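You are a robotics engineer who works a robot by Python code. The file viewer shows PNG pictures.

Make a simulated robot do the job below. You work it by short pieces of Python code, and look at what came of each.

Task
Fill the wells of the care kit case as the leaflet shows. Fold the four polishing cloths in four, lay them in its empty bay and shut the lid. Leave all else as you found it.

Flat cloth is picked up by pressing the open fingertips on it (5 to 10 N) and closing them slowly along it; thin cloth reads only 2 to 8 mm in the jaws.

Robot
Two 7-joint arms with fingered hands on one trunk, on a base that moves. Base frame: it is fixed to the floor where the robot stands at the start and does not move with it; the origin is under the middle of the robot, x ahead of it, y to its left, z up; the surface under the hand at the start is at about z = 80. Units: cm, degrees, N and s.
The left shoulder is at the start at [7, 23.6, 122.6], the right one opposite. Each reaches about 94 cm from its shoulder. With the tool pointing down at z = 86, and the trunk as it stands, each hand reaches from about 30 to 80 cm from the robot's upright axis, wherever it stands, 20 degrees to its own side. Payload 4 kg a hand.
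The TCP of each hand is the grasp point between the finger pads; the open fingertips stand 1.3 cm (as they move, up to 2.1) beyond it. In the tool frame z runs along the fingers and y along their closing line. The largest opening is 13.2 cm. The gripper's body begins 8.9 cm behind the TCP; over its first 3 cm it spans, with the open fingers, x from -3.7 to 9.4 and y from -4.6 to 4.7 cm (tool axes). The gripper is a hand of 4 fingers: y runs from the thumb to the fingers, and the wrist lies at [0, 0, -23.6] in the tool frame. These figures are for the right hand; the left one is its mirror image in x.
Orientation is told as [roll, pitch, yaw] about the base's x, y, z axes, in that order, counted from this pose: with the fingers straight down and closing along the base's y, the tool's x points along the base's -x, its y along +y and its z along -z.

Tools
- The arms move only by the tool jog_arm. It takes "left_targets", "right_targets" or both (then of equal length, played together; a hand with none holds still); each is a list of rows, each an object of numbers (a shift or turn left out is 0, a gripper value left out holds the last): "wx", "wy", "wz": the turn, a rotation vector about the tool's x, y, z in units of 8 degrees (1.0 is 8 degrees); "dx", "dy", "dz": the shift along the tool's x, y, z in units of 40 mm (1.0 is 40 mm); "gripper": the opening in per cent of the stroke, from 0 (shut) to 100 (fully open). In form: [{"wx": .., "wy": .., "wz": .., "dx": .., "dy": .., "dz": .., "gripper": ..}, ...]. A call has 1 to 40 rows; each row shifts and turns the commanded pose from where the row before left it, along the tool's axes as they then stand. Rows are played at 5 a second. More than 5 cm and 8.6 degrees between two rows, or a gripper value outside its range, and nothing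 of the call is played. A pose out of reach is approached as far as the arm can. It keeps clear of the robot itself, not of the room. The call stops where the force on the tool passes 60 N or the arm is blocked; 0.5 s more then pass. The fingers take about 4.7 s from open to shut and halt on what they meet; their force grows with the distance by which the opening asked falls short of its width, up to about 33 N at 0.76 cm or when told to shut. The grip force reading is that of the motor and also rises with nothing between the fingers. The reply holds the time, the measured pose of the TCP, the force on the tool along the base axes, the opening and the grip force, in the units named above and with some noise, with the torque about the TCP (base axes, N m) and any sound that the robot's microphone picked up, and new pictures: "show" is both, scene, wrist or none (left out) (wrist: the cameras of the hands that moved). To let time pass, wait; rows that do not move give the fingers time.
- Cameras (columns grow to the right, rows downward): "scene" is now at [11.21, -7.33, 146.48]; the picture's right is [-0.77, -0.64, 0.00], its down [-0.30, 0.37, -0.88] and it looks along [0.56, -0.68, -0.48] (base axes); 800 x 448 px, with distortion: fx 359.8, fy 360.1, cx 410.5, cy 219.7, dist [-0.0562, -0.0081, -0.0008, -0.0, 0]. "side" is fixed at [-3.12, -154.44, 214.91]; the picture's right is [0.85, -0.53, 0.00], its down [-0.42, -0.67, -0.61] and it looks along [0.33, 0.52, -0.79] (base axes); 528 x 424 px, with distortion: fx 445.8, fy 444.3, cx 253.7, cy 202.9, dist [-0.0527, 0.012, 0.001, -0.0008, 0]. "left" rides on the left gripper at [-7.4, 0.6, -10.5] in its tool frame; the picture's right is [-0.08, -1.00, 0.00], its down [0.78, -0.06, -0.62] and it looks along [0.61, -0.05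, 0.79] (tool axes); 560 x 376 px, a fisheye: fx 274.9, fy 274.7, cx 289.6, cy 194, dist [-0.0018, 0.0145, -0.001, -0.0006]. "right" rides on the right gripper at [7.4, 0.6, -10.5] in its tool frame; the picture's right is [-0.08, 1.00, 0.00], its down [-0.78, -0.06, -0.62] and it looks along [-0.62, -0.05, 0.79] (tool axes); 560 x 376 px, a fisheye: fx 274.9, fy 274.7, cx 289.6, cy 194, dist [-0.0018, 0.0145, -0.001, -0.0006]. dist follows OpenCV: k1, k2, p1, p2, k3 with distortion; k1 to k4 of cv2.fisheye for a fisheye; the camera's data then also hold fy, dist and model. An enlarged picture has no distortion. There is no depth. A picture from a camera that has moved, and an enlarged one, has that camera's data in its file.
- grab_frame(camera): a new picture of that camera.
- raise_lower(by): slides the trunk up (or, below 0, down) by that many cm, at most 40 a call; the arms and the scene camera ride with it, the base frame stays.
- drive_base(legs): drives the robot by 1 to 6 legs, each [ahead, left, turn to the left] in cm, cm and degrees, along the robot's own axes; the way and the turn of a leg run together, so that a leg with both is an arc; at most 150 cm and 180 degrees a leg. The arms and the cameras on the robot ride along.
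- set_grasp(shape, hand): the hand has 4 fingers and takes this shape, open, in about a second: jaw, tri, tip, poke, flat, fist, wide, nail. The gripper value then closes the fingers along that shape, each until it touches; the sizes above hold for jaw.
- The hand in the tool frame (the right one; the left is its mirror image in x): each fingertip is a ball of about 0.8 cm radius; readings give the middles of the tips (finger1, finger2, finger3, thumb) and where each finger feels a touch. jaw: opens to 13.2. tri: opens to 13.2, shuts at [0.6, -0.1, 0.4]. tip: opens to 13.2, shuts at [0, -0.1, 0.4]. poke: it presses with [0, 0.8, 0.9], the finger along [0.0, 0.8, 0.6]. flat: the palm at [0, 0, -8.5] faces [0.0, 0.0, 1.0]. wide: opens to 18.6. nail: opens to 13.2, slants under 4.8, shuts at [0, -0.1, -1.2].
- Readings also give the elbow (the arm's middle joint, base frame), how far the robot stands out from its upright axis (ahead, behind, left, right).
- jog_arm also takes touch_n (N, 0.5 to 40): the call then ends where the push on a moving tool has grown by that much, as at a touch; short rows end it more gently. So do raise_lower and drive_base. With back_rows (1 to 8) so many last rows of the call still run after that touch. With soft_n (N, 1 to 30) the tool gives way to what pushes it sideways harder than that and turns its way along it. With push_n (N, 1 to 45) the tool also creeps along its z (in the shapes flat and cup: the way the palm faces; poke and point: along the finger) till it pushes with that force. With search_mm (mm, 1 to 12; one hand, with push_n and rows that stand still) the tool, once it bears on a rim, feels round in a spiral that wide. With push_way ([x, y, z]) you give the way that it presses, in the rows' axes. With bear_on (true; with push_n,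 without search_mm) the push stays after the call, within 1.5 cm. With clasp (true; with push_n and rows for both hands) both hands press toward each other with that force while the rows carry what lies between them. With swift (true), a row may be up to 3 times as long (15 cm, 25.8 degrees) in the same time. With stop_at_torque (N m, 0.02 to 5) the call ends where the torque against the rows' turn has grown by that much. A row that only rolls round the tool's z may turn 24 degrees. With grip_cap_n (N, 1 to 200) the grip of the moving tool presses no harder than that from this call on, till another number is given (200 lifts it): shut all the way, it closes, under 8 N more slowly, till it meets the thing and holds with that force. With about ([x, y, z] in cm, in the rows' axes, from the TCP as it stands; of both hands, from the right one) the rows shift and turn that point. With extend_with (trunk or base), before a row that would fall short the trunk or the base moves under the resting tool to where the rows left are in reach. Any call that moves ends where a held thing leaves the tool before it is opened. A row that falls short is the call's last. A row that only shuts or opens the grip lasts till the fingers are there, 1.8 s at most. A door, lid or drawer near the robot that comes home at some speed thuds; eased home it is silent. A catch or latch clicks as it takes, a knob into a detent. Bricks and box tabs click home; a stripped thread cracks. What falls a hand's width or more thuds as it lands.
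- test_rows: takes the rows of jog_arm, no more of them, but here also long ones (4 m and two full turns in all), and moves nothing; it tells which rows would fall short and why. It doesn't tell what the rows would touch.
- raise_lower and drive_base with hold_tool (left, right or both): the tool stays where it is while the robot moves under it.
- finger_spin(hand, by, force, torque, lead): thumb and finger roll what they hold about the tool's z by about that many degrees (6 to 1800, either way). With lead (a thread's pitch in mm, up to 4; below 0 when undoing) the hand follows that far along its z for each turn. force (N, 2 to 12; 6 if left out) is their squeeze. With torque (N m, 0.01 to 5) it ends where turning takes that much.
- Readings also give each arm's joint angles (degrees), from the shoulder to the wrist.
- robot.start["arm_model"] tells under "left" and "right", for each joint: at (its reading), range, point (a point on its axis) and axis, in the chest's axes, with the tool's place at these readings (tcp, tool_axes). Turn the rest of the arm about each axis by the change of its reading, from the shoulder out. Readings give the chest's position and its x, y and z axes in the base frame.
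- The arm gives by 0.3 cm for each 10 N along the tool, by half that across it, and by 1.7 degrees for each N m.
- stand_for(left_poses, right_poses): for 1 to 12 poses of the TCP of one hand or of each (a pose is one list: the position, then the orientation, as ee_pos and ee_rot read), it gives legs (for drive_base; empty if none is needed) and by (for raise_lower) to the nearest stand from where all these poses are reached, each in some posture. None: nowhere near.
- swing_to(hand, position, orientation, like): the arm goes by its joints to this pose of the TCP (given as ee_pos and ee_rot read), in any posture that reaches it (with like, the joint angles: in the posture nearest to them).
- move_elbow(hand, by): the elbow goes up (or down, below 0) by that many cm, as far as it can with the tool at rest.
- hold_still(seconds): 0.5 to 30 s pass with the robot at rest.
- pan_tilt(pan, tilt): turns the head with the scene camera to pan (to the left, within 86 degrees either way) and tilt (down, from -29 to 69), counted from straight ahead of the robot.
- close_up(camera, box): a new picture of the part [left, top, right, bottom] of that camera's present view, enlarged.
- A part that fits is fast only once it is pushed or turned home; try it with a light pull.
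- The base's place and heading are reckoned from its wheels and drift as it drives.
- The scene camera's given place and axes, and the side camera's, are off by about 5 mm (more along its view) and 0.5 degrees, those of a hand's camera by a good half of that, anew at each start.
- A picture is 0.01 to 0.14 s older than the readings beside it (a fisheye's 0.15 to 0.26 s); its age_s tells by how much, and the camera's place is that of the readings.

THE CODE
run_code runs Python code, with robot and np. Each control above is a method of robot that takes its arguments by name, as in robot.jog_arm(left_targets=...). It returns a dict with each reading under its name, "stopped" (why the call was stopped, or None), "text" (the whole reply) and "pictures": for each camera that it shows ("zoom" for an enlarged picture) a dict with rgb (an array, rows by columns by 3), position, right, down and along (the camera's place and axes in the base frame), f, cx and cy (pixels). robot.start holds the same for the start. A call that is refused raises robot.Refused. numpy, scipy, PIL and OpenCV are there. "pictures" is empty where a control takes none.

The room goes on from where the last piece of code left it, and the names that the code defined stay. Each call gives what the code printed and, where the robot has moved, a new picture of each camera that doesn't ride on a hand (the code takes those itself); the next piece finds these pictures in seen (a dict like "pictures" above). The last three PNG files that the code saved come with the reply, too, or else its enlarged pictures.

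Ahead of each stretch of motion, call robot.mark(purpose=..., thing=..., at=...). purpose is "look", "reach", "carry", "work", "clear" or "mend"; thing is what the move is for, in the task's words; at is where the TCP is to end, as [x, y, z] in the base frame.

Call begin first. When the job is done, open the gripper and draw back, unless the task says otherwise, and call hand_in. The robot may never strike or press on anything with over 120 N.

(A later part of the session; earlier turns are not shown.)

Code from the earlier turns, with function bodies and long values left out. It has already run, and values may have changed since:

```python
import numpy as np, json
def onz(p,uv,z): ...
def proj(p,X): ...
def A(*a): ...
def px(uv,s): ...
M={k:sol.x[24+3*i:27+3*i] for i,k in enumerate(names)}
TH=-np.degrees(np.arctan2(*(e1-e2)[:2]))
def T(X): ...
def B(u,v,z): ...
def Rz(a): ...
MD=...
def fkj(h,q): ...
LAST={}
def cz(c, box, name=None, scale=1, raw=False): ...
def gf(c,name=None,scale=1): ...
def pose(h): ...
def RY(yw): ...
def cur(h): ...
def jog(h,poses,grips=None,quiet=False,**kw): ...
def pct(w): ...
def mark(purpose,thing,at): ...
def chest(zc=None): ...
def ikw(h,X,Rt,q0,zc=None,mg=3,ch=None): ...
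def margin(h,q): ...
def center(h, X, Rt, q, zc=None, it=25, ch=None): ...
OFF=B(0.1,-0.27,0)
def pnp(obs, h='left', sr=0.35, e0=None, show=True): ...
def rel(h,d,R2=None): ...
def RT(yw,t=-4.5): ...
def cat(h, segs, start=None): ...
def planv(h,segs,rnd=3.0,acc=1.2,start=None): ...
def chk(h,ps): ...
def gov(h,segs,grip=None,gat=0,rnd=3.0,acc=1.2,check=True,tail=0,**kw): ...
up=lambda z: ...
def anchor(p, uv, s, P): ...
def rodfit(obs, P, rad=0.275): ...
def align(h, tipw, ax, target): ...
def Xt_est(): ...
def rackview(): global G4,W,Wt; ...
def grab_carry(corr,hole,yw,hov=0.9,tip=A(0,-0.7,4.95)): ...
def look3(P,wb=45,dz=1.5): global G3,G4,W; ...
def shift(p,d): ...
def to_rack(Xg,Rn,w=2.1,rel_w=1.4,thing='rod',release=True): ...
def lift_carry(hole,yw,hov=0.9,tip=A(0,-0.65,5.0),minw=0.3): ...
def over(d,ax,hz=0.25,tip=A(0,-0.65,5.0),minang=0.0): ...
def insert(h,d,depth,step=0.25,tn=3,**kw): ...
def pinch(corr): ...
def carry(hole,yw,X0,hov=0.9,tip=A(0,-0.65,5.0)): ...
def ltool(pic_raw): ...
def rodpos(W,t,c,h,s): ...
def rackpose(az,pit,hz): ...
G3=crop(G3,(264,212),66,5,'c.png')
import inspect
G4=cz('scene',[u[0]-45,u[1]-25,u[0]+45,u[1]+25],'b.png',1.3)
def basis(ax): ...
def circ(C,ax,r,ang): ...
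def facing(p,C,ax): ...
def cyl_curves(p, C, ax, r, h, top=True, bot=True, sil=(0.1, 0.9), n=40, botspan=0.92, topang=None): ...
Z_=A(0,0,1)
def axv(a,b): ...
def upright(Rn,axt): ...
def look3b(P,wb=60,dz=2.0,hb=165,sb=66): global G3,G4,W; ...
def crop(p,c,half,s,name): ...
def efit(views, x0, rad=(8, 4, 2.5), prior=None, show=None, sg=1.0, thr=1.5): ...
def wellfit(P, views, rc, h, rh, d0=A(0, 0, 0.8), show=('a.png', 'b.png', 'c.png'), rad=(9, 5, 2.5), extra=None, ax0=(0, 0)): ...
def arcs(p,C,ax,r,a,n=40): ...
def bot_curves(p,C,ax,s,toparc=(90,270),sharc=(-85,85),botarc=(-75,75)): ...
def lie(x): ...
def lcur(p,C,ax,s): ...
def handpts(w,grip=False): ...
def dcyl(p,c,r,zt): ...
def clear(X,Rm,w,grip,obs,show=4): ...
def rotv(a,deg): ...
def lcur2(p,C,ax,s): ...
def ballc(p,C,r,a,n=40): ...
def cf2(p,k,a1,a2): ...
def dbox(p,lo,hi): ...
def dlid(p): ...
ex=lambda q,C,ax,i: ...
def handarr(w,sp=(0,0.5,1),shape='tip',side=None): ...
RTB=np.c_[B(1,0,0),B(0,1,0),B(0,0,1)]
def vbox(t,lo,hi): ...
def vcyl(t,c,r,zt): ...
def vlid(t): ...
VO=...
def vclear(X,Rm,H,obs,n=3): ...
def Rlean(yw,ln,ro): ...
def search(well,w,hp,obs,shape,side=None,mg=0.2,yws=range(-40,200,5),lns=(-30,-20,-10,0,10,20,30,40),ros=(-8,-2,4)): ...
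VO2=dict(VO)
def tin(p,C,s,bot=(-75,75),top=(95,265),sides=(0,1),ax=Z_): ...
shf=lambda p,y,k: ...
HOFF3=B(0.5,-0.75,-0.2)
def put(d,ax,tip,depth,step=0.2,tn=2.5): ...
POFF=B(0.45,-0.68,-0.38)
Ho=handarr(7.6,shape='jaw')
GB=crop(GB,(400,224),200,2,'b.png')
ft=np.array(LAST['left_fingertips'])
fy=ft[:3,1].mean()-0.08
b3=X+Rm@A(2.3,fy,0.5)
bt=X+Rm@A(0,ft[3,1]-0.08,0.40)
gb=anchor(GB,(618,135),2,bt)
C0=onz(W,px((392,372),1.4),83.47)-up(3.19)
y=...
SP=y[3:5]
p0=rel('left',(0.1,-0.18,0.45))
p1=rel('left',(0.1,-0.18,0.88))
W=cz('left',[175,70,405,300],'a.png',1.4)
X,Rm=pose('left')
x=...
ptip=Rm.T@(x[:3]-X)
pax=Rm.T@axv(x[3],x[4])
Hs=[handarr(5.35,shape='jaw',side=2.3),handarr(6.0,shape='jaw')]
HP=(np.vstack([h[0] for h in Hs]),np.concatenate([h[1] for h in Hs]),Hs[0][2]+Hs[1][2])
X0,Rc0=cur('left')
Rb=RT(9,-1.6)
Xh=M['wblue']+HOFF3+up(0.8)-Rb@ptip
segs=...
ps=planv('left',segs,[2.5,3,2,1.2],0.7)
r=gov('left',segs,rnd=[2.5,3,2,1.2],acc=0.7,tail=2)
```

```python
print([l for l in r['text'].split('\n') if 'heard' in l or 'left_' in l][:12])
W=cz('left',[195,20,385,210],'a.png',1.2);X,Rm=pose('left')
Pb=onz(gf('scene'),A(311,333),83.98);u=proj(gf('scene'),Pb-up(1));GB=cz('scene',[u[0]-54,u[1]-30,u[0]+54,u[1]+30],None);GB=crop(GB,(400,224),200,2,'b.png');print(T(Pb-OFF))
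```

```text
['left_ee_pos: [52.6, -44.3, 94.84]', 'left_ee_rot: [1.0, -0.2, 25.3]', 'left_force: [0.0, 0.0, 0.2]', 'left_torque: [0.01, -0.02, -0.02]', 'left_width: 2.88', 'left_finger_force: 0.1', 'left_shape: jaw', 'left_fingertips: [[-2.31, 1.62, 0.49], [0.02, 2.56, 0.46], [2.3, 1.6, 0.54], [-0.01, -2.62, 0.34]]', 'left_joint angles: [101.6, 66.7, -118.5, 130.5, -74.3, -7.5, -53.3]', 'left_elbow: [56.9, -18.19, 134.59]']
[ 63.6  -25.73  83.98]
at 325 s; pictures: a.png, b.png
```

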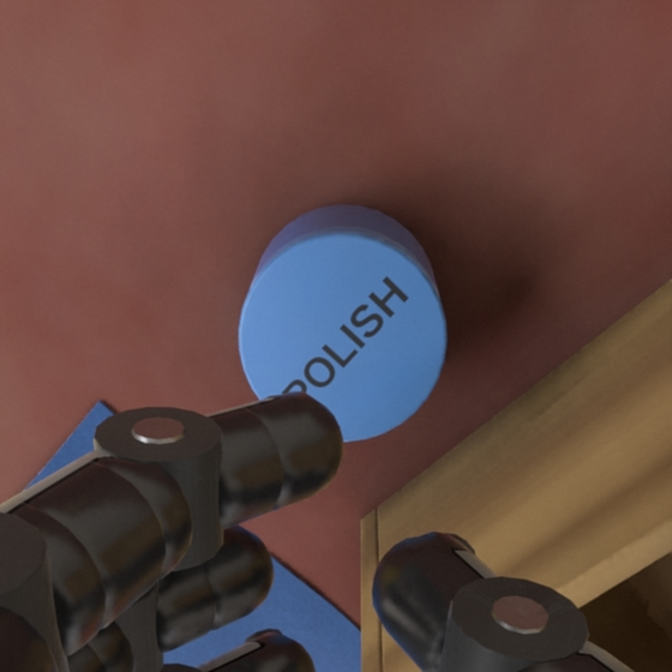

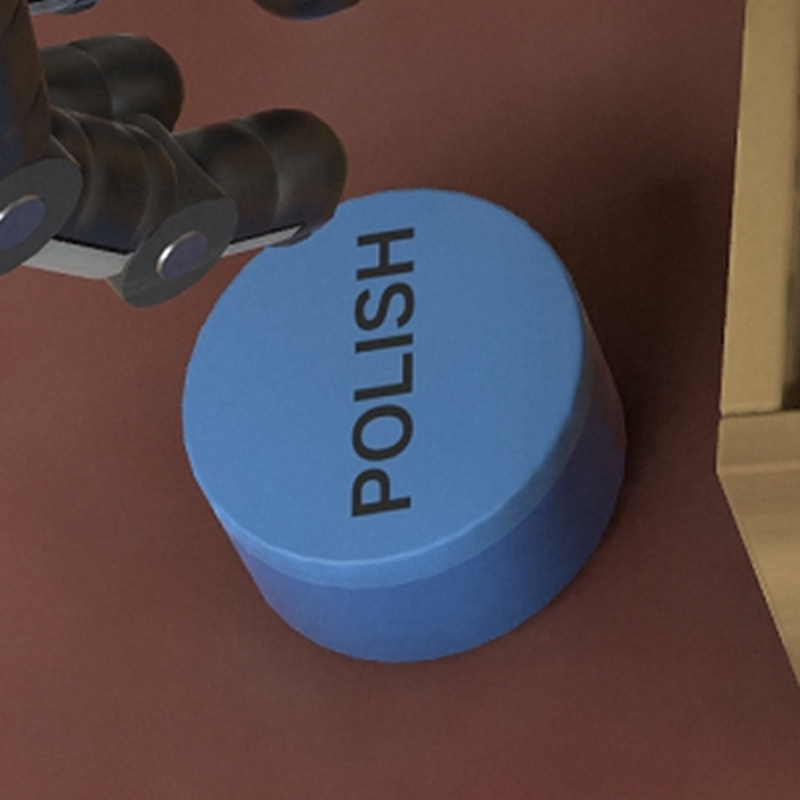

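```python
C0=onz(W,px((342,335),1.2),83.68)-up(3.32)
x=efit([(W,lambda x:[arcs(W,A(x[0],x[1],80.36),Z_,SP[0],(-60,60)),arcs(W,A(x[0],x[1],80.36+SP[1]),Z_,SP[0],(180,280)),arcs(W,A(x[0],x[1],80.36+SP[1]),Z_,SP[0],(80,115))],1)],C0[:2],rad=(12,6,2.5))
Cp=A(x[0],x[1],80.36);g0=efit([(GB,lambda x:tin(GB,A(x[0],x[1],80.66),SP,top=(90,180)),1)],Pb[:2],rad=(20,10,5,2.5));print(T(Cp),T(A(*g0,80.66)-OFF+POFF))
Rn=RT(68,-2.0);Xg=Cp+up(SP[1]-0.92)-Rn@A(0,-0.22,0.42)
print(vclear(Xg-POFF,Rn,Ho,VO,2))
X0,R0_=cur('left')
segs=[(Xg+up(6)+B(0,0.3,0),RT(62,-2),1.5),(Xg+up(2),Rn,1.2),(Xg+up(0.8),Rn,0.8)]
ps=planv('left',segs,[1,0.5],0.8);print(len(ps),min(vclear(p[0]-POFF,p[1],Ho,VO,1)[0] for p in ps))
mark('mend','polish tin',Xg)
r=gov('left',segs,rnd=[1,0.5],acc=0.8,grip=pct(7.5),tail=2)
W=cz('left',[175,70,405,300],'a.png',1.4);X,Rm=pose('left')
x=efit([(W,lambda y:tin(W,y,SP),1)],Cp,rad=(14,8,4,2.5),prior=lambda y:A((y[2]-80.36)/0.05),show=['a.png']);print(T(x),Rm.T@(x+up(SP[1]-0.92)-X)-A(0,-0.22,0.42))
```

```text
n [(119, 120)] med 0.25
n [(135, 140)] med 0.24
[ 63.9  -26.32  80.36] [ 63.92 -26.25  80.28]
[(2.09, 'tPIP', 'left'), (4.28, 'wrist', 'front')]
14 (2.09, 'tPIP', 'left')
t=328.6 stopped=None
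 left T=[ 63.68 -26.15  84.02] rot=[ 2.    0.   68.03] F=[-0.12  0.38  0.2 ] w=7.52 gf=0.1 q=[  87   61 -123  118  -60  -16  -37]
 left joints allow a turn about the tool's z of: [140.0, -210.0]
n [(140, 140)] med 0.25
[ 63.92 -26.25  80.39] [ 0.   -0.08  0.8 ]
at 329 s; pictures: scene, side, a.png
```

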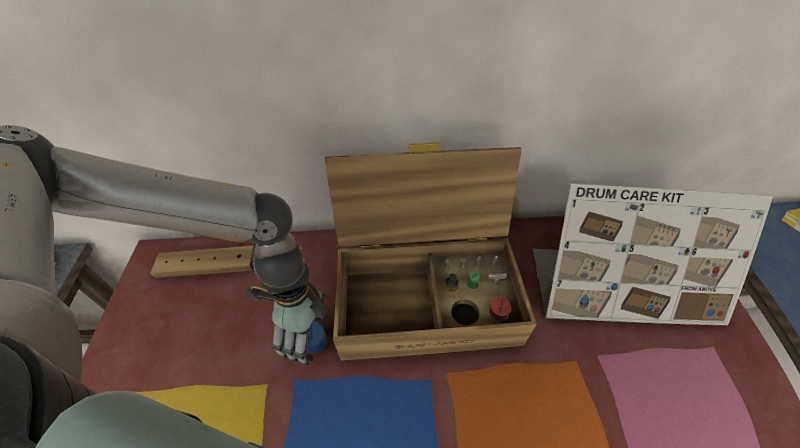

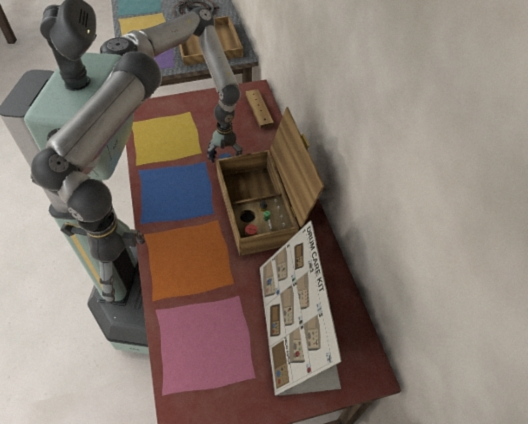

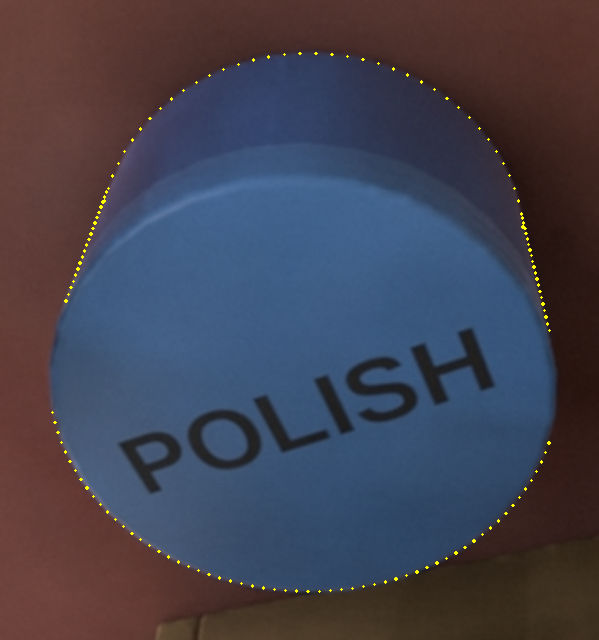

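```python
p0=rel('left',(0,-0.08,0.45));p1=rel('left',(0,-0.08,0.85))
r=jog('left',[p0,p1,p1,p1,p1,p1],[None,None,None,0,0,0],grip_cap_n=16);print(LAST['left_fingertips'])
def inhand(C0,show='b.png'):
    global W
    W=cz('left',[175,70,405,300],'a.png',1.4);X,Rm=pose('left')
    x=efit([(W,lambda x:tin(W,x[:3],SP,bot=(-75,15),top=(130,240),sides=(0,),ax=axv(x[3],x[4]))+[arcs(W,x[:3]+axv(x[3],x[4])*SP[1],axv(x[3],x[4]),SP[0],(-115,-95))],1)],[*C0,0,0],rad=(12,6,2.5),prior=lambda z:A((z[2]-C0[2])/0.1),show=[show])
    t=Rm.T@(x[:3]-X);a=Rm.T@axv(x[3],x[4]);print('lean',np.degrees(T(A(x[3],x[4],0))),'tip',t,np.degrees(a));return t,a
ptip,pax=inhand(x,None)
X0,Rc0=cur('left');mark('carry','polish tin',Xh-up(1.9))
r=gov('left',[(X0+up(1.5),Rc0,0.6)],acc=0.4,tail=2,check=False);print(LAST['left_fingertips'])
X,Rm=pose('left');ptip2,pax2=inhand(X+Rm@ptip)
```

```text
t=331.8 stopped=None
 left T=[ 63.75 -26.15  83.14] rot=[ 2.    0.   68.03] F=[-0.13  0.07  0.1 ] w=4.42 gf=15.8 q=[  86   61 -123  117  -58  -16  -38]
 left_touch: [[-1.88, 1.83, 0.49], [0.04, 2.71, 0.49], [2.01, 1.92, 0.52], [-0.04, -2.88, 0.41]]
 left joints allow a turn about the tool's z of: [140.0, -210.0]
[[-2.31, 2.24, 0.41], [0.03, 3.24, 0.48], [2.27, 2.45, 0.48], [0.03, -3.48, 0.29]]
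n [(160, 160)] med 0.2
lean [-0.92  1.53  0.  ] tip [ 0.04 -0.3   2.68] [ -1.07   3.42 -57.18]
t=333.1 stopped=None
 left T=[ 63.76 -26.22  84.62] rot=[ 2.    0.1  68.03] F=[-0.19 -0.06 -0.6 ] w=4.42 gf=16.0 q=[  87   62 -122  119  -61  -15  -37]
 left_touch: [[-1.87, 1.91, 0.53], [-0.01, 2.72, 0.53], [1.97, 1.93, 0.52], [0.06, -2.86, 0.39]]
 left joints allow a turn about the tool's z of: [140.0, -210.0]
[[-2.31, 2.24, 0.41], [0.03, 3.24, 0.48], [2.27, 2.45, 0.48], [0.03, -3.48, 0.29]]
n [(160, 160)] med 0.2
lean [-0.87  1.66  0.  ] tip [ 0.04 -0.29  2.69] [ -1.12   3.42 -57.18]
at 333 s; pictures: scene, side, a.png, b.png
```

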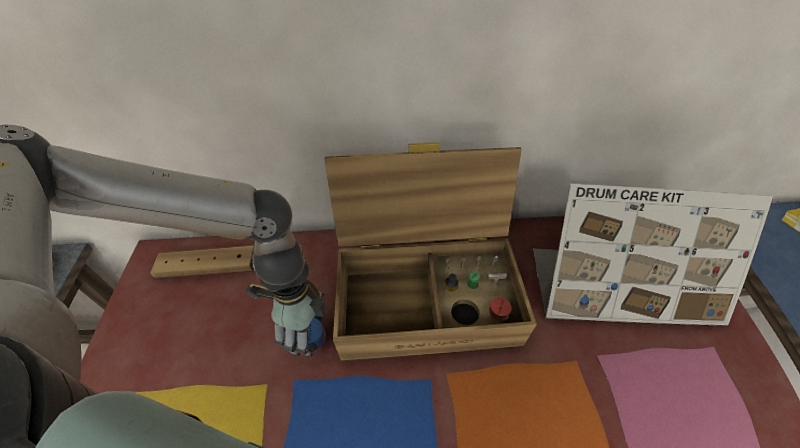

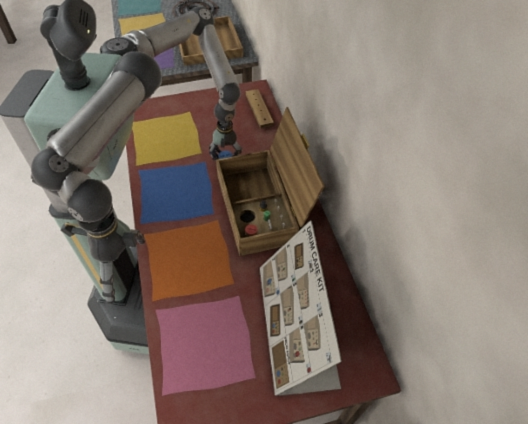

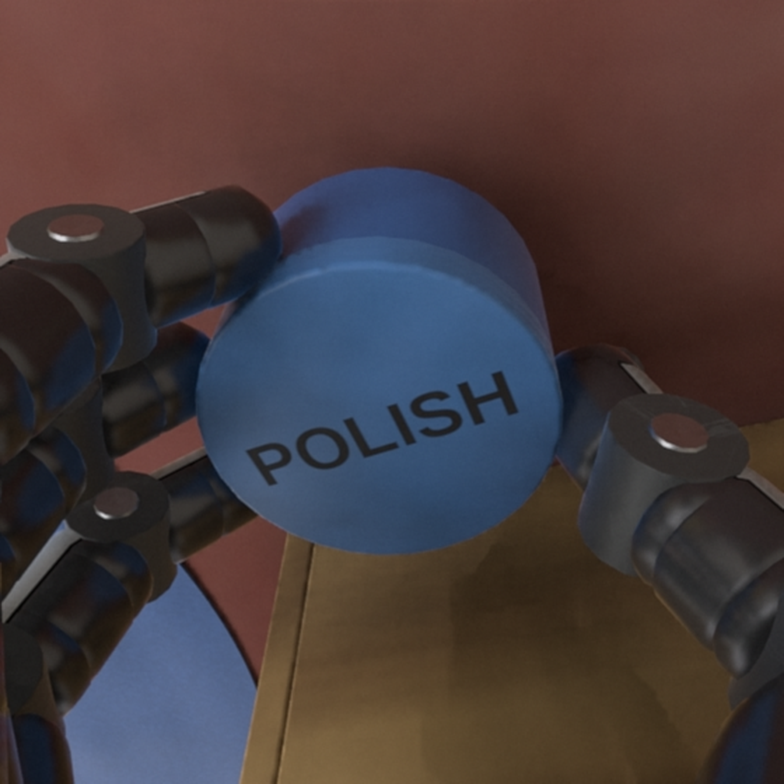

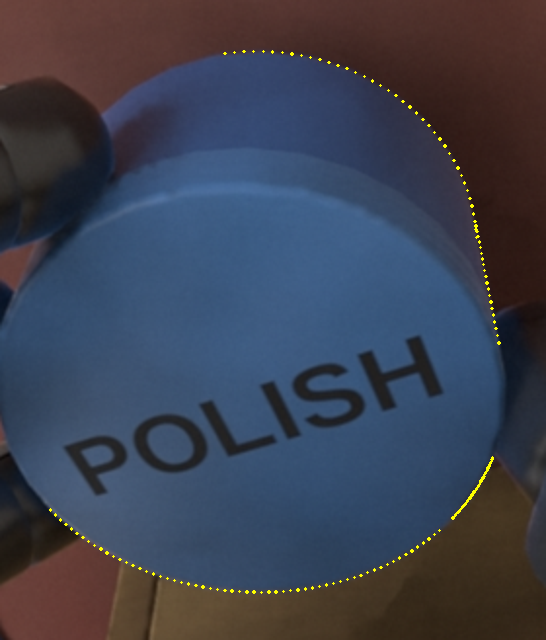

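```python
ptip,pax=ptip2,pax2
X0,Rc0=cur('left');Rb=upright(RT(9,-1.6),pax);Xh=M['wblue']+HOFF3+up(0.8)-Rb@ptip
segs=[(B(63.9,-25.7,94.6),RT(60,-2.5),1.8),(B(64.5,-38,95),RT(35,-3),2.6),(B(65.2,-55,94.5),Rb,2.6),(Xh+up(3.0),Rb,1.6),(Xh,Rb,1.0)]
ps=planv('left',segs,[2,3,2,1.2],0.5);print(len(ps),min(vclear(p[0]-HOFF3,p[1],HP,VO2,1)[0] for p in ps),min(min(f(((p[0]-HOFF3+p[1]@ptip)+circ(0*Z_,Z_,2.8,np.linspace(0,6.28,16)))@RTB).min() for k,f in VO2.items() if k!='plate') for p in ps))
r=gov('left',segs,rnd=[2,3,2,1.2],acc=0.5,tail=2)
if not r['stopped']: look3b(M['wblue'],wb=95,dz=1.8,hb=220,sb=100)
```

```text
26 (0.85, 'tnail', 'grease') 1.722595705093667
t=338.8 stopped=None
 left T=[ 65.12 -57.95  89.68] rot=[ 3.2  -1.    8.93] F=[-0.13  0.07 -0.3 ] w=4.42 gf=15.7 q=[  94    7 -117   88  -67    4  -68]
 left_touch: [[-1.84, 1.93, 0.5], [-0.03, 2.65, 0.55], [2.01, 1.91, 0.52], [-0.01, -2.85, 0.39]]
 left joints allow a turn about the tool's z of: [120.0, -240.0]
at 339 s; pictures: scene, side, a.png, b.png, c.png
```

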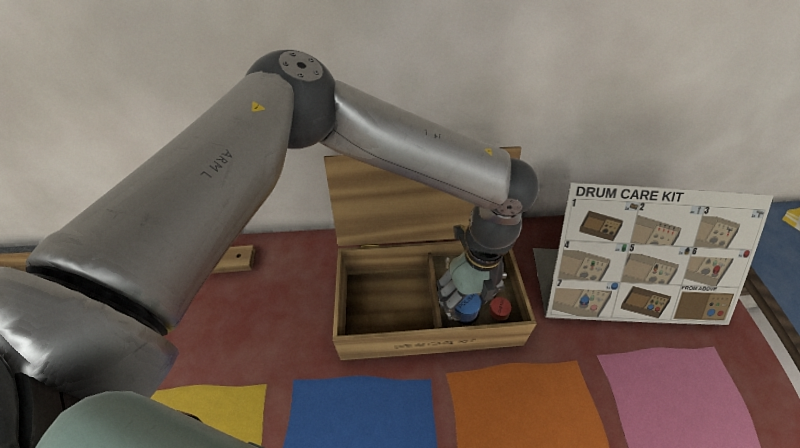

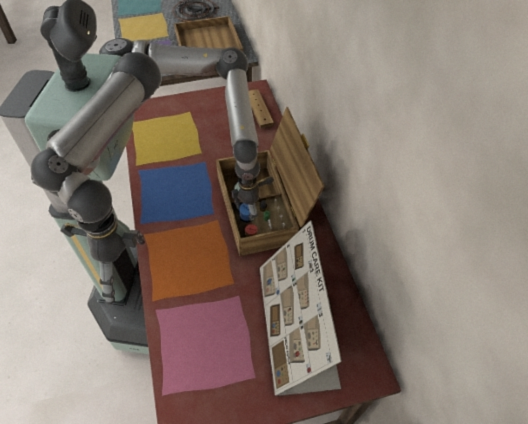

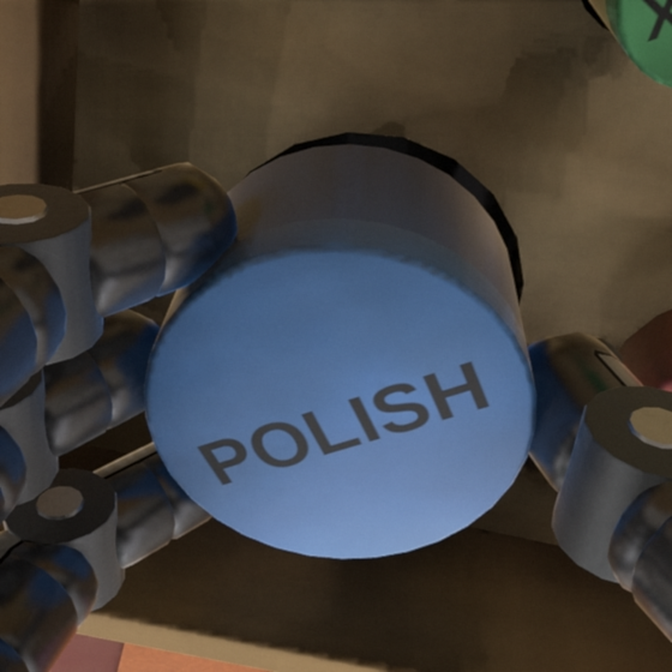

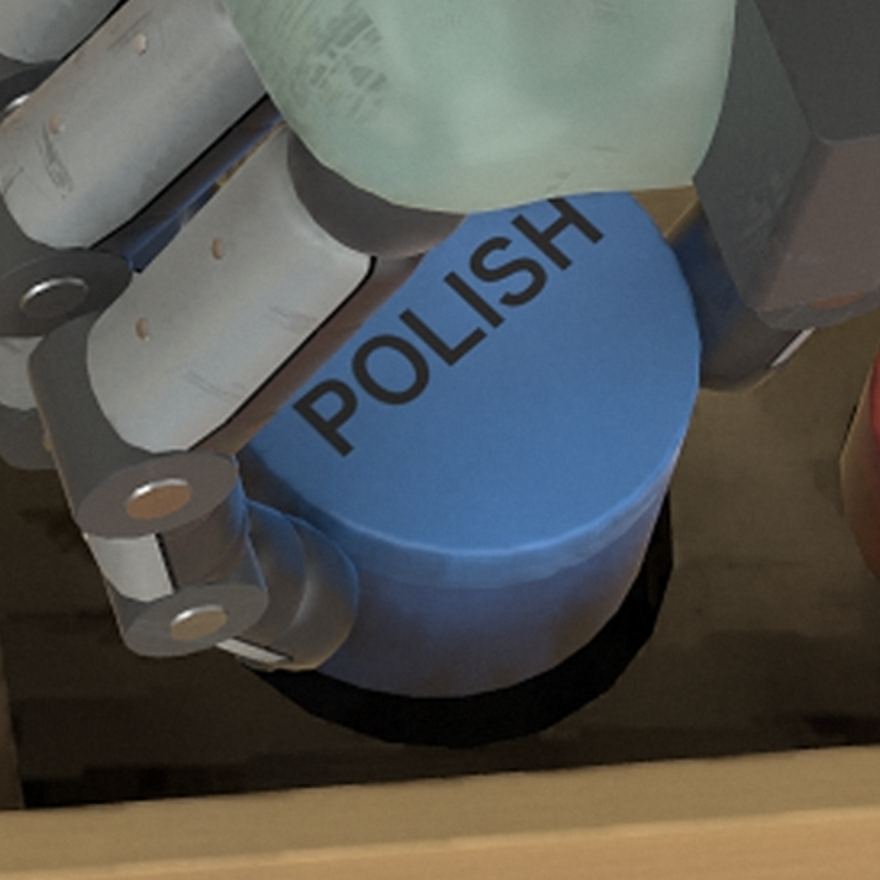

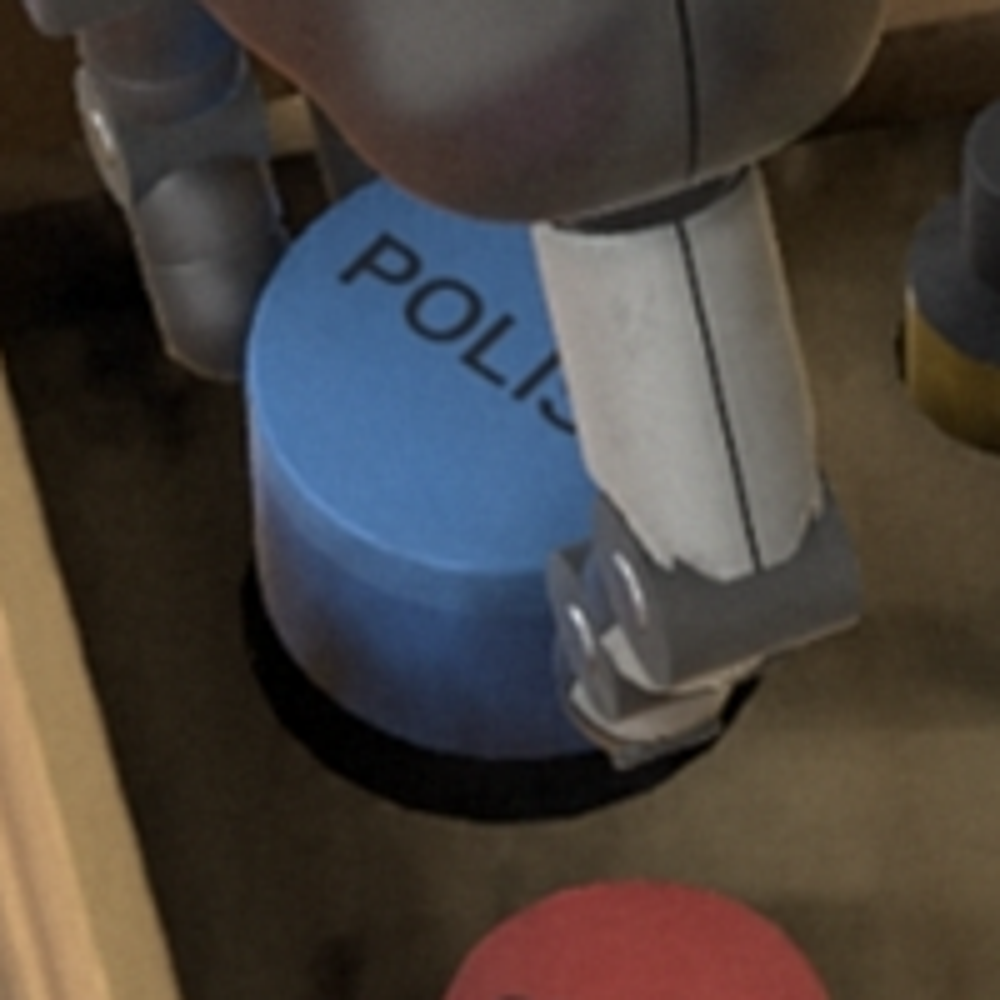

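```python
d,ax=wellfit(M['wblue'],[(W,1.2,(356,290),(-75,25),dict(bot=(-70,25),top=(130,250)),1),(G4,2,(447,540),(-20,90),dict(bot=(-10,80),top=(95,140)),1),(G3,5,(510,605),(-80,45),dict(bot=(-70,15),top=(220,285),sil=(0.1,0.9),sides=[0]),1)],SP[0],SP[1],2.89,d0=B(0.15,0.15,0.8),rad=(12,6,2.5))
```

```text
n [(40, 40)] med 0.34
n [(19, 40)] med 0.8
n [(40, 40)] med 0.17
n [(120, 120), (50, 120), (140, 140)] med 0.22
tip-hole [0.15 0.19 0.78] lean [-0.61 -0.66] r [2.8  2.89] cam shifts [-0.01  0.01  0.04 -0.02 -0.01  0.02 -0.02  0.   -0.01]
at 339 s; pictures: a.png, b.png, c.png
```

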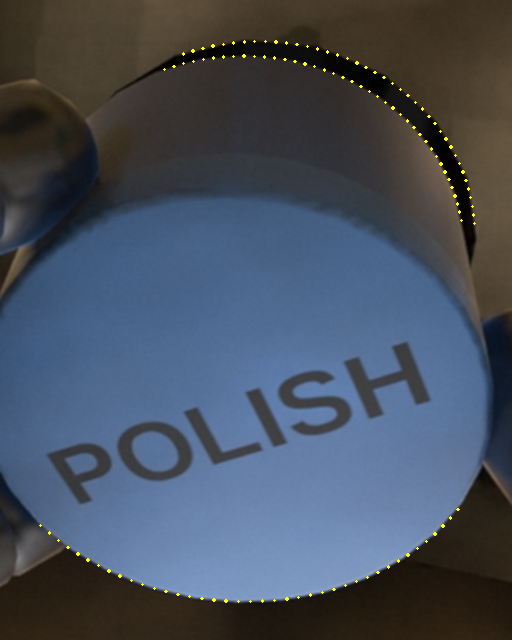

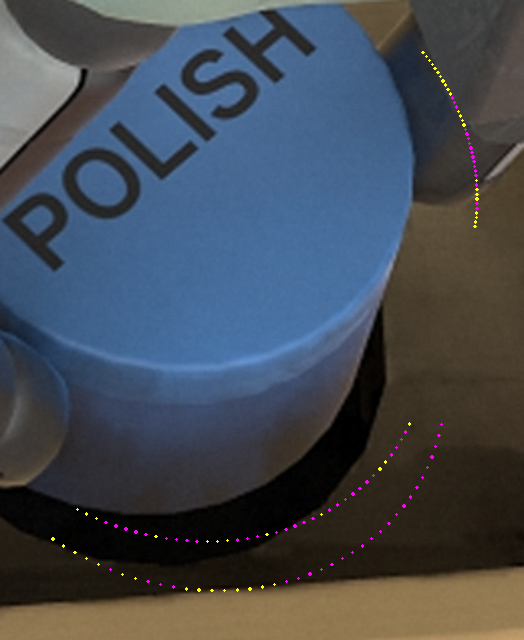

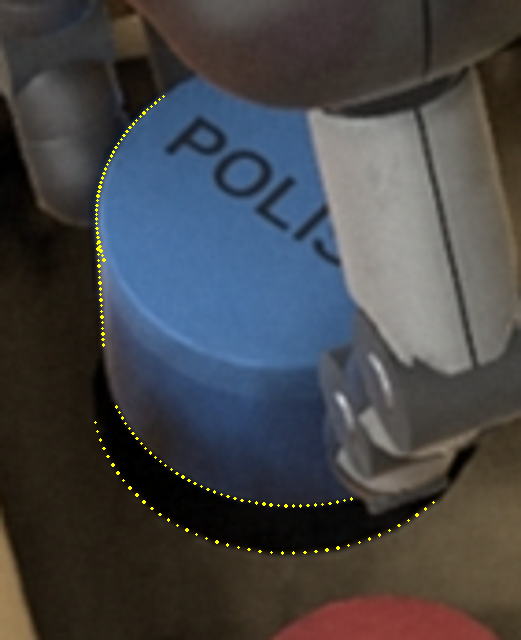

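```python
d0_=d
d,ax=wellfit(M['wblue'],[(W,1.2,(356,290),(-75,25),dict(bot=(-70,25),top=(130,250)),1),(G4,2,(418,520),(-20,90),dict(bot=(-10,80),top=(95,140)),1),(G3,5,(510,605),(-80,45),dict(bot=(-70,15),top=(220,285),sil=(0.1,0.9),sides=[0]),1)],SP[0],SP[1],2.89,d0=d0_,rad=(12,6,2.5),show=None)
assert np.linalg.norm(d-d0_)<0.15
print([(dp,vclear(M['wblue']-up(dp)-Rb@(ptip+A(0,0.08,0)),Rb,HP,VO2,2)) for dp in(0.6,0.8,1.0)])
r=put(d,ax,ptip,0.8)
look3b(M['wblue'],wb=95,dz=1.8,hb=220,sb=100)
```

```text
n [(40, 40)] med 0.34
n [(40, 40)] med 0.35
n [(40, 40)] med 0.17
n [(120, 120), (120, 120), (140, 140)] med 0.23
tip-hole [0.16 0.19 0.78] lean [-0.67 -0.65] r [2.8  2.89] cam shifts [-0.01  0.01  0.03 -0.    0.    0.01 -0.03  0.   -0.  ]
[(0.6, [(0.32, 'tl1', 'grease'), (0.36, 'sidel1', 'div')]), (0.8, [(0.18, 'tnail', 'plate'), (0.22, 'sidel1', 'div')]), (1.0, [(-0.02, 'tnail', 'plate'), (0.1, 'sidel1', 'div')])]
t=340.9 stopped=None
 left T=[ 65.08 -58.11  88.05] rot=[ 2.9  -0.3   8.93] F=[-0.22  0.35 -0.2 ] w=4.42 gf=16.1 q=[  92    7 -119   86  -65    4  -69]
 left_touch: [[-1.95, 1.88, 0.45], [-0.02, 2.54, 0.47], [1.98, 1.96, 0.6], [0.0, -2.88, 0.39]]
 left joints allow a turn about the tool's z of: [120.0, -250.0]
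depth 0.85
at 341 s; pictures: scene, side, a.png, b.png, c.png
```

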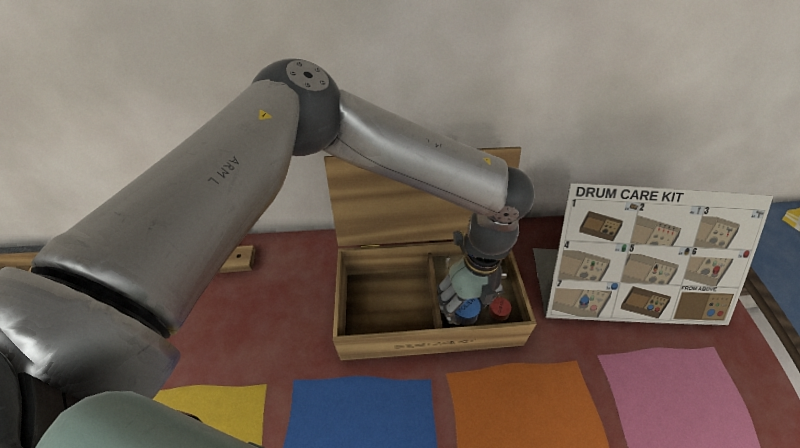

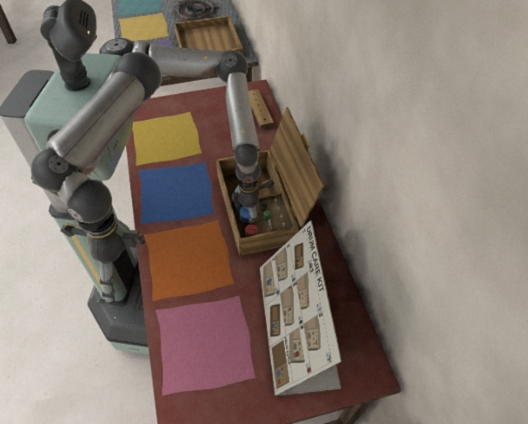

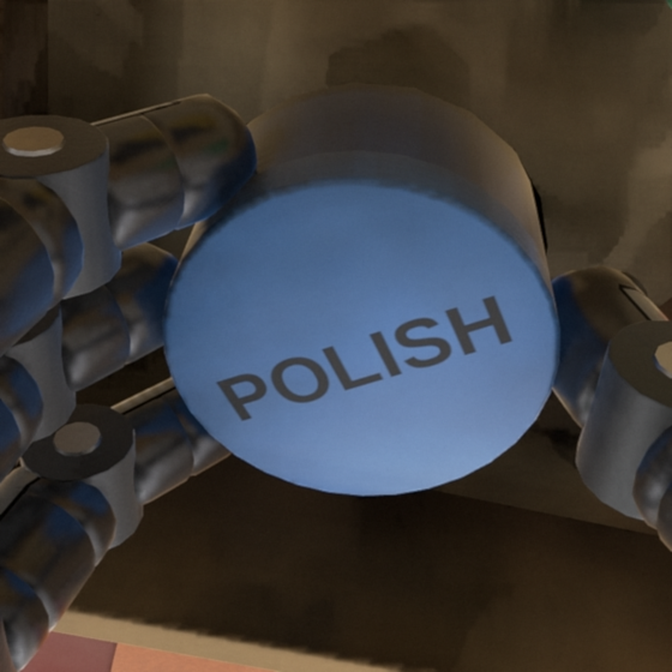

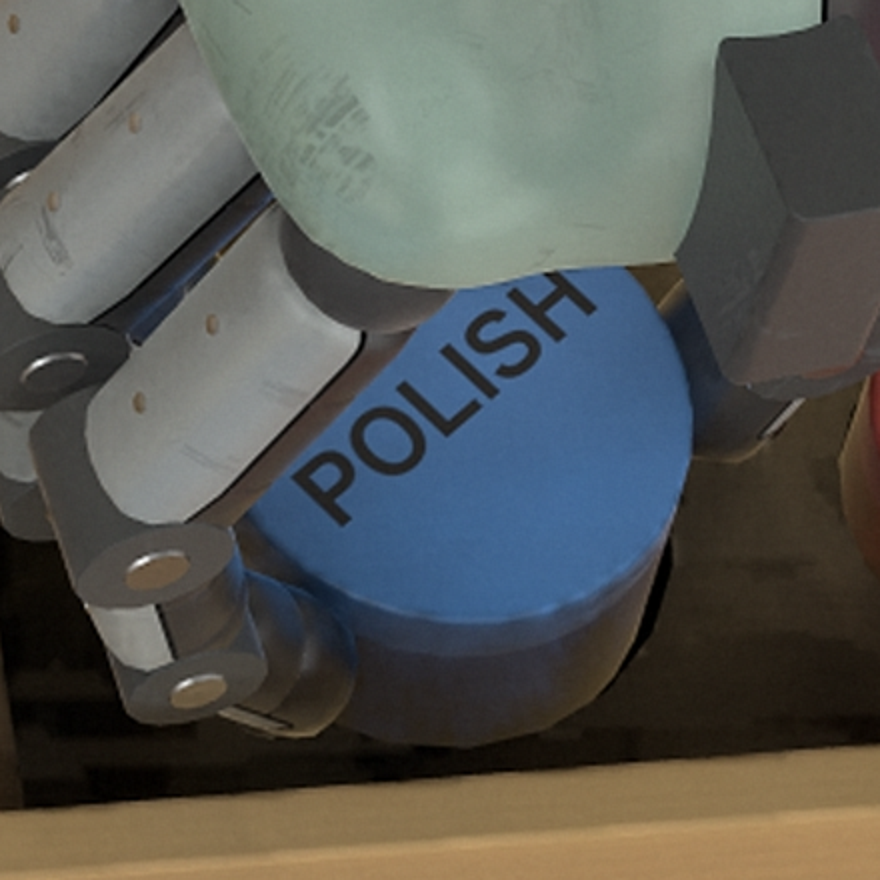

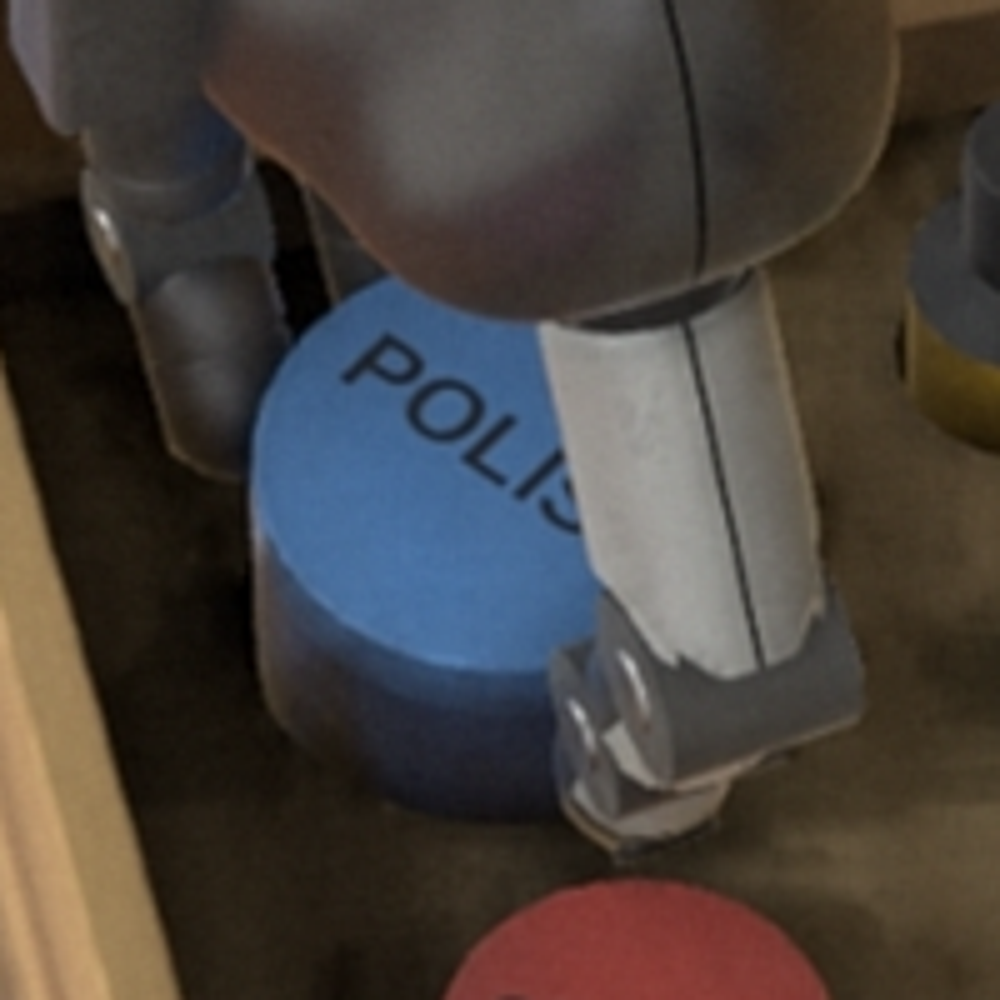

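```python
X0,R0_=cur('left');mark('clear','polish tin',X0+up(6))
r=jog('left',[(X0,R0_)]*2,[pct(5.95),None])
look3b(M['wblue'],wb=95,dz=1.8,hb=220,sb=100)
```

```text
t=342.6 stopped=None
 left T=[ 65.05 -58.08  88.05] rot=[ 2.8  -0.3   8.93] F=[-0.44  0.39  0.7 ] w=6.02 gf=0.0 q=[  92    7 -119   87  -65    4  -69]
 left joints allow a turn about the tool's z of: [120.0, -250.0]
at 343 s; pictures: scene, side, a.png, b.png, c.png
```

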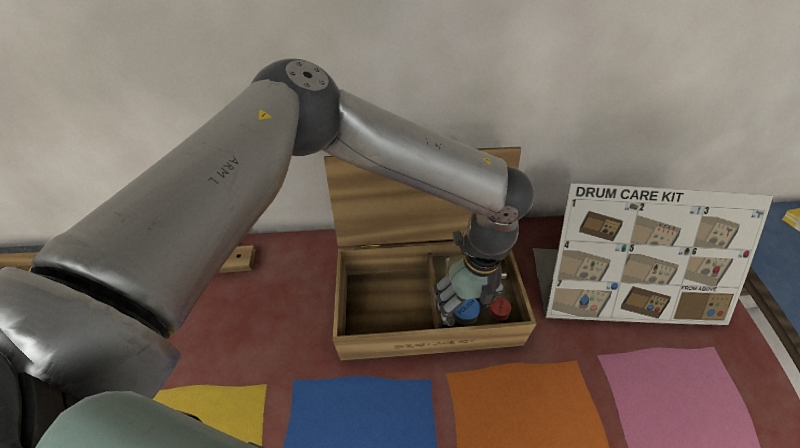

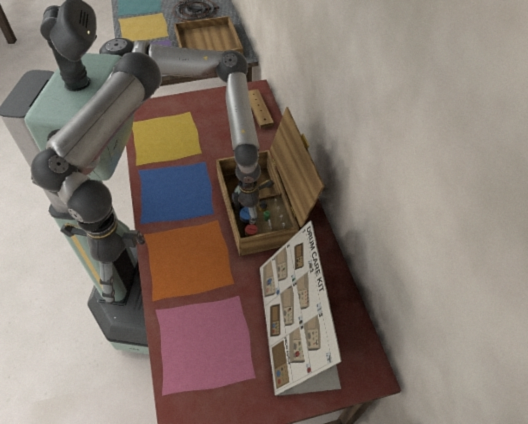

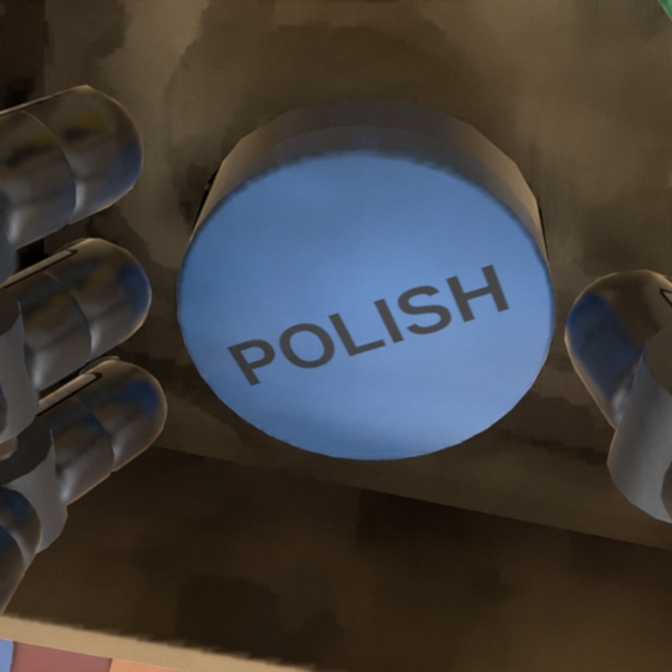

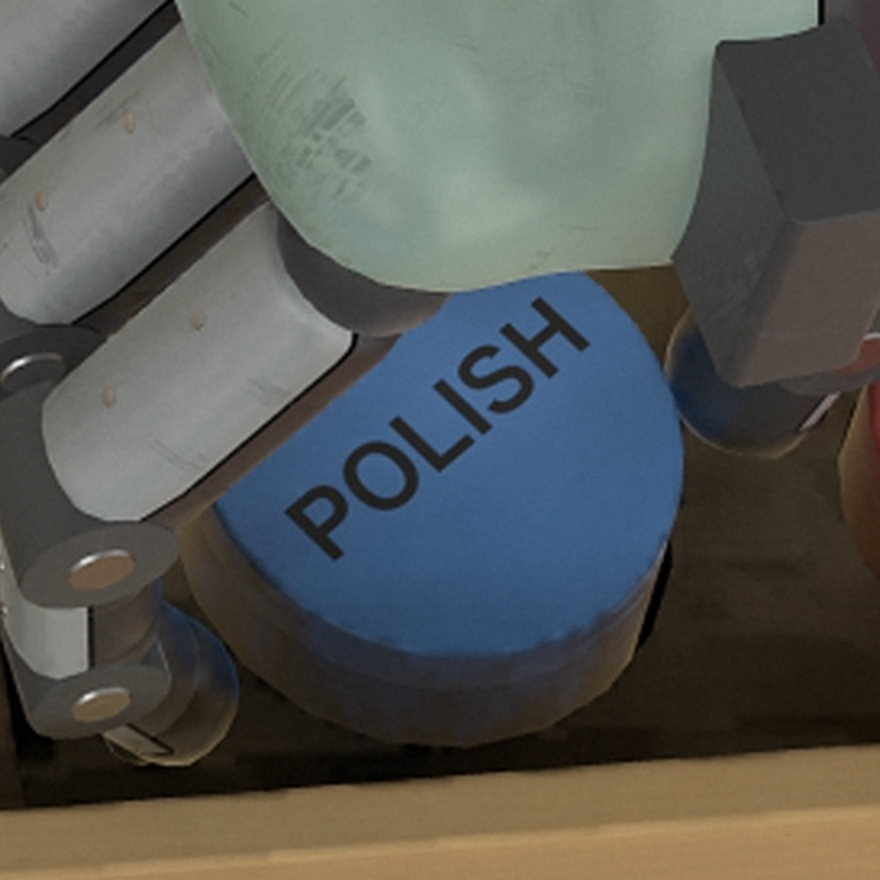

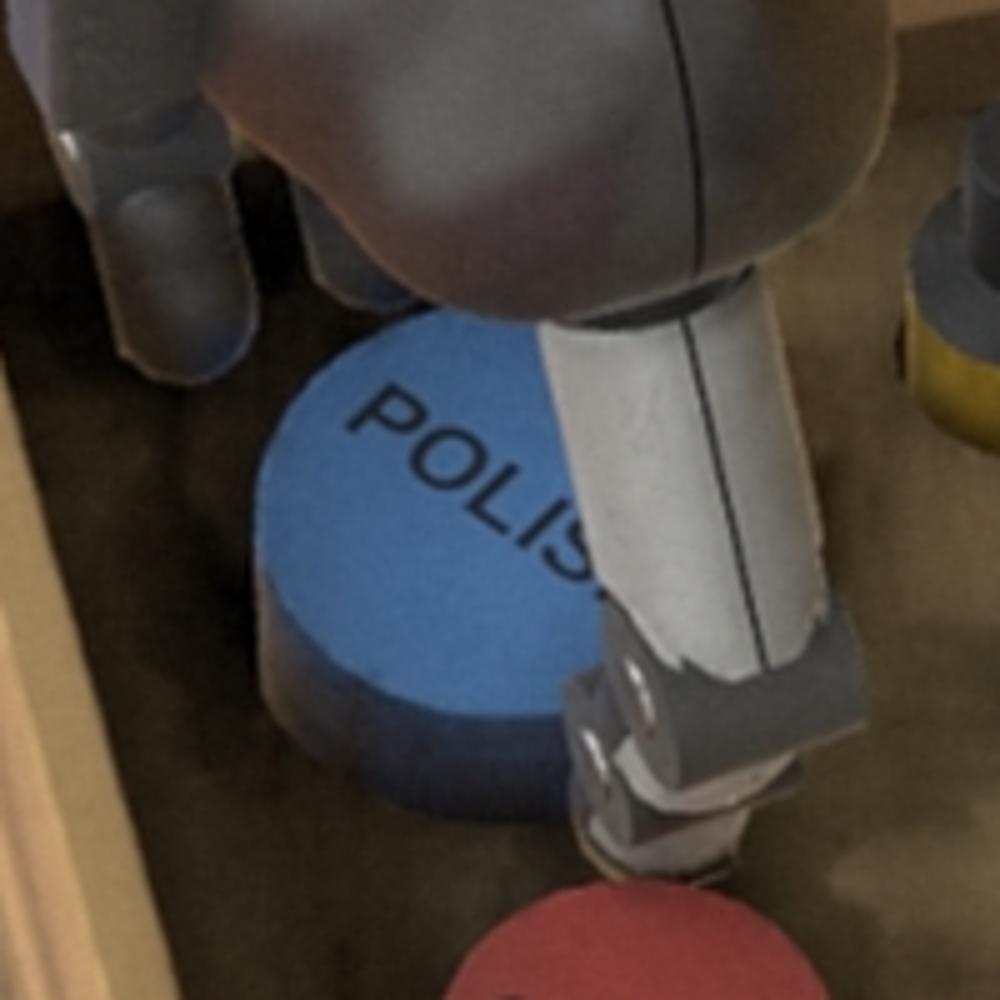

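```python
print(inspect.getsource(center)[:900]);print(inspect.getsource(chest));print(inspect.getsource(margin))
def chs(u,v,z,hd=0): return (B(u,v,z),Rz(TH+hd))
rng=np.random.default_rng(0)
def sols(h,X,Rt,ch,n=40):
    out=[]
    for i in range(n):
        rg=MD[h]['rg'];q,e=ikw(h,X,Rt,rg[:,0]+rng.random(7)*(rg[:,1]-rg[:,0]),ch=ch)
        if e<0.1:
            q,m=center(h,X,Rt,q,ch=ch)
            if not any(np.abs(q-o[0]).max()<25 for o in out): out.append((q,m))
    return out
for h,s in(('left',1),('right',-1)):
    for q,m in sols(h,B(30,s*11,82),RY(90),chs(2,0,135)):
        c_,Rc_=chs(2,0,135);P_=fkj(h,q)[2];print(h,q.round(),round(m),'elbow',T(c_+Rc_@P_[3]).round())
```

```text
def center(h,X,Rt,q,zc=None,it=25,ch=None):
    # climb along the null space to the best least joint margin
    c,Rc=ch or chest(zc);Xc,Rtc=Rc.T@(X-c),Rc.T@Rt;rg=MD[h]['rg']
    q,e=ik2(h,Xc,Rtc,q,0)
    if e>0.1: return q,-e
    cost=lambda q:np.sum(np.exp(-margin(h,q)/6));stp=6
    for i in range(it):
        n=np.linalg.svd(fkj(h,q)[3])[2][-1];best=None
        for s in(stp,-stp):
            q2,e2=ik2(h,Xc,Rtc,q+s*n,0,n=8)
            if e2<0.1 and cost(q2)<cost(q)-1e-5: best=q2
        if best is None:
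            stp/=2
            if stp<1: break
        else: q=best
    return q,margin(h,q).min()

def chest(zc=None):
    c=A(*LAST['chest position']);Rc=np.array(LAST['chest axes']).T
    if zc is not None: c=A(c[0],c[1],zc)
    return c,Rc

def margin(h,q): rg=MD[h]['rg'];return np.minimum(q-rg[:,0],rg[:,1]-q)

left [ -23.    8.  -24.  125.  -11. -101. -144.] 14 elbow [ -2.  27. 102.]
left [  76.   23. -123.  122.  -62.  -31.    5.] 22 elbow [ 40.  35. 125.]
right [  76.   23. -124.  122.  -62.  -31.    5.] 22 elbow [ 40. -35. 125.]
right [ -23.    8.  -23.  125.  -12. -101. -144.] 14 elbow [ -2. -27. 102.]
at 343 s; pictures: none, as the robot has not moved
```

```python
qr=A(*LAST['right_joint angles']);ch0=(A(0,0,135.),np.eye(3))
def jpath(h,q0,q1,n=30):
    o=[fkj(h,q0+(q1-q0)*f) for f in np.linspace(0,1,n)];Xs=np.array([a[0] for a in o]);e=Xs[-1]-Xs[0];t=np.clip((Xs-Xs[0])@e/(e@e),0,1)
    return np.linalg.norm(Xs-Xs[0]-t[:,None]*e,axis=1).max(),Xs[:,2].min()-min(Xs[0,2],Xs[-1,2]),Xs
for P_ in(A(35,-15,100),A(45,-25,105),A(50,-35,110),A(35,-45,110)):
    for yw in(90,0):
        for q,m in sols('right',P_,Rz(yw)@np.diag([-1.,1,-1]),ch0,30):
            dv,sk,Xs=jpath('right',qr,q);print(P_,yw,q.round(),round(m),'dev',round(dv),'sink',round(sk))
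```

```text
[ 35. -15. 100.] 90 [ 111.   33. -123.  136.  -63.   -2.    8.] 8 dev 73 sink 0
[ 35. -15. 100.] 0 [ 111.   33. -123.  136.  -63.   -2.   98.] 8 dev 73 sink 0
[ 45. -25. 105.] 90 [-54. 137.  44. 122. -61.  12. -19.] 10 dev 55 sink 0
[ 45. -25. 105.] 90 [ 121.   46. -128.  121.  -67.   11.  -20.] 17 dev 74 sink 0
[ 45. -25. 105.] 0 [ 121.   46. -128.  121.  -67.   11.   70.] 17 dev 74 sink 0
[ 45. -25. 105.] 0 [-53. 137.  44. 122. -60.  12.  71.] 10 dev 55 sink 0
[ 50. -35. 110.] 90 [133. -16. 138. 110.  46.  28.   3.] 7 dev 4 sink 0
[ 50. -35. 110.] 90 [-44. 133.  35. 108. -64.  23. -39.] 14 dev 54 sink 0
[ 50. -35. 110.] 90 [ 129.   52. -133.  107.  -73.   19.  -42.] 11 dev 76 sink 0
[ 50. -35. 110.] 0 [-44. 133.  35. 108. -64.  22.  51.] 14 dev 54 sink 0
[ 50. -35. 110.] 0 [ 129.   52. -134.  107.  -73.   19.   48.] 11 dev 76 sink 0
[ 50. -35. 110.] 0 [132. -17. 138. 110.  46.  28.  93.] 6 dev 4 sink 0
[ 35. -45. 110.] 90 [ -0. 123. -11. 128. -60.  19. -50.] 16 dev 55 sink 0
[ 35. -45. 110.] 90 [139.  -5. 125. 129.  39.  22. -29.] 15 dev 2 sink 0
[ 35. -45. 110.] 0 [139.  -5. 125. 129.  39.  22.  61.] 15 dev 2 sink 0
[ 35. -45. 110.] 0 [ -0. 123. -11. 128. -61.  19.  40.] 16 dev 55 sink 0
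at 343 s; pictures: none, as the robot has not moved
```

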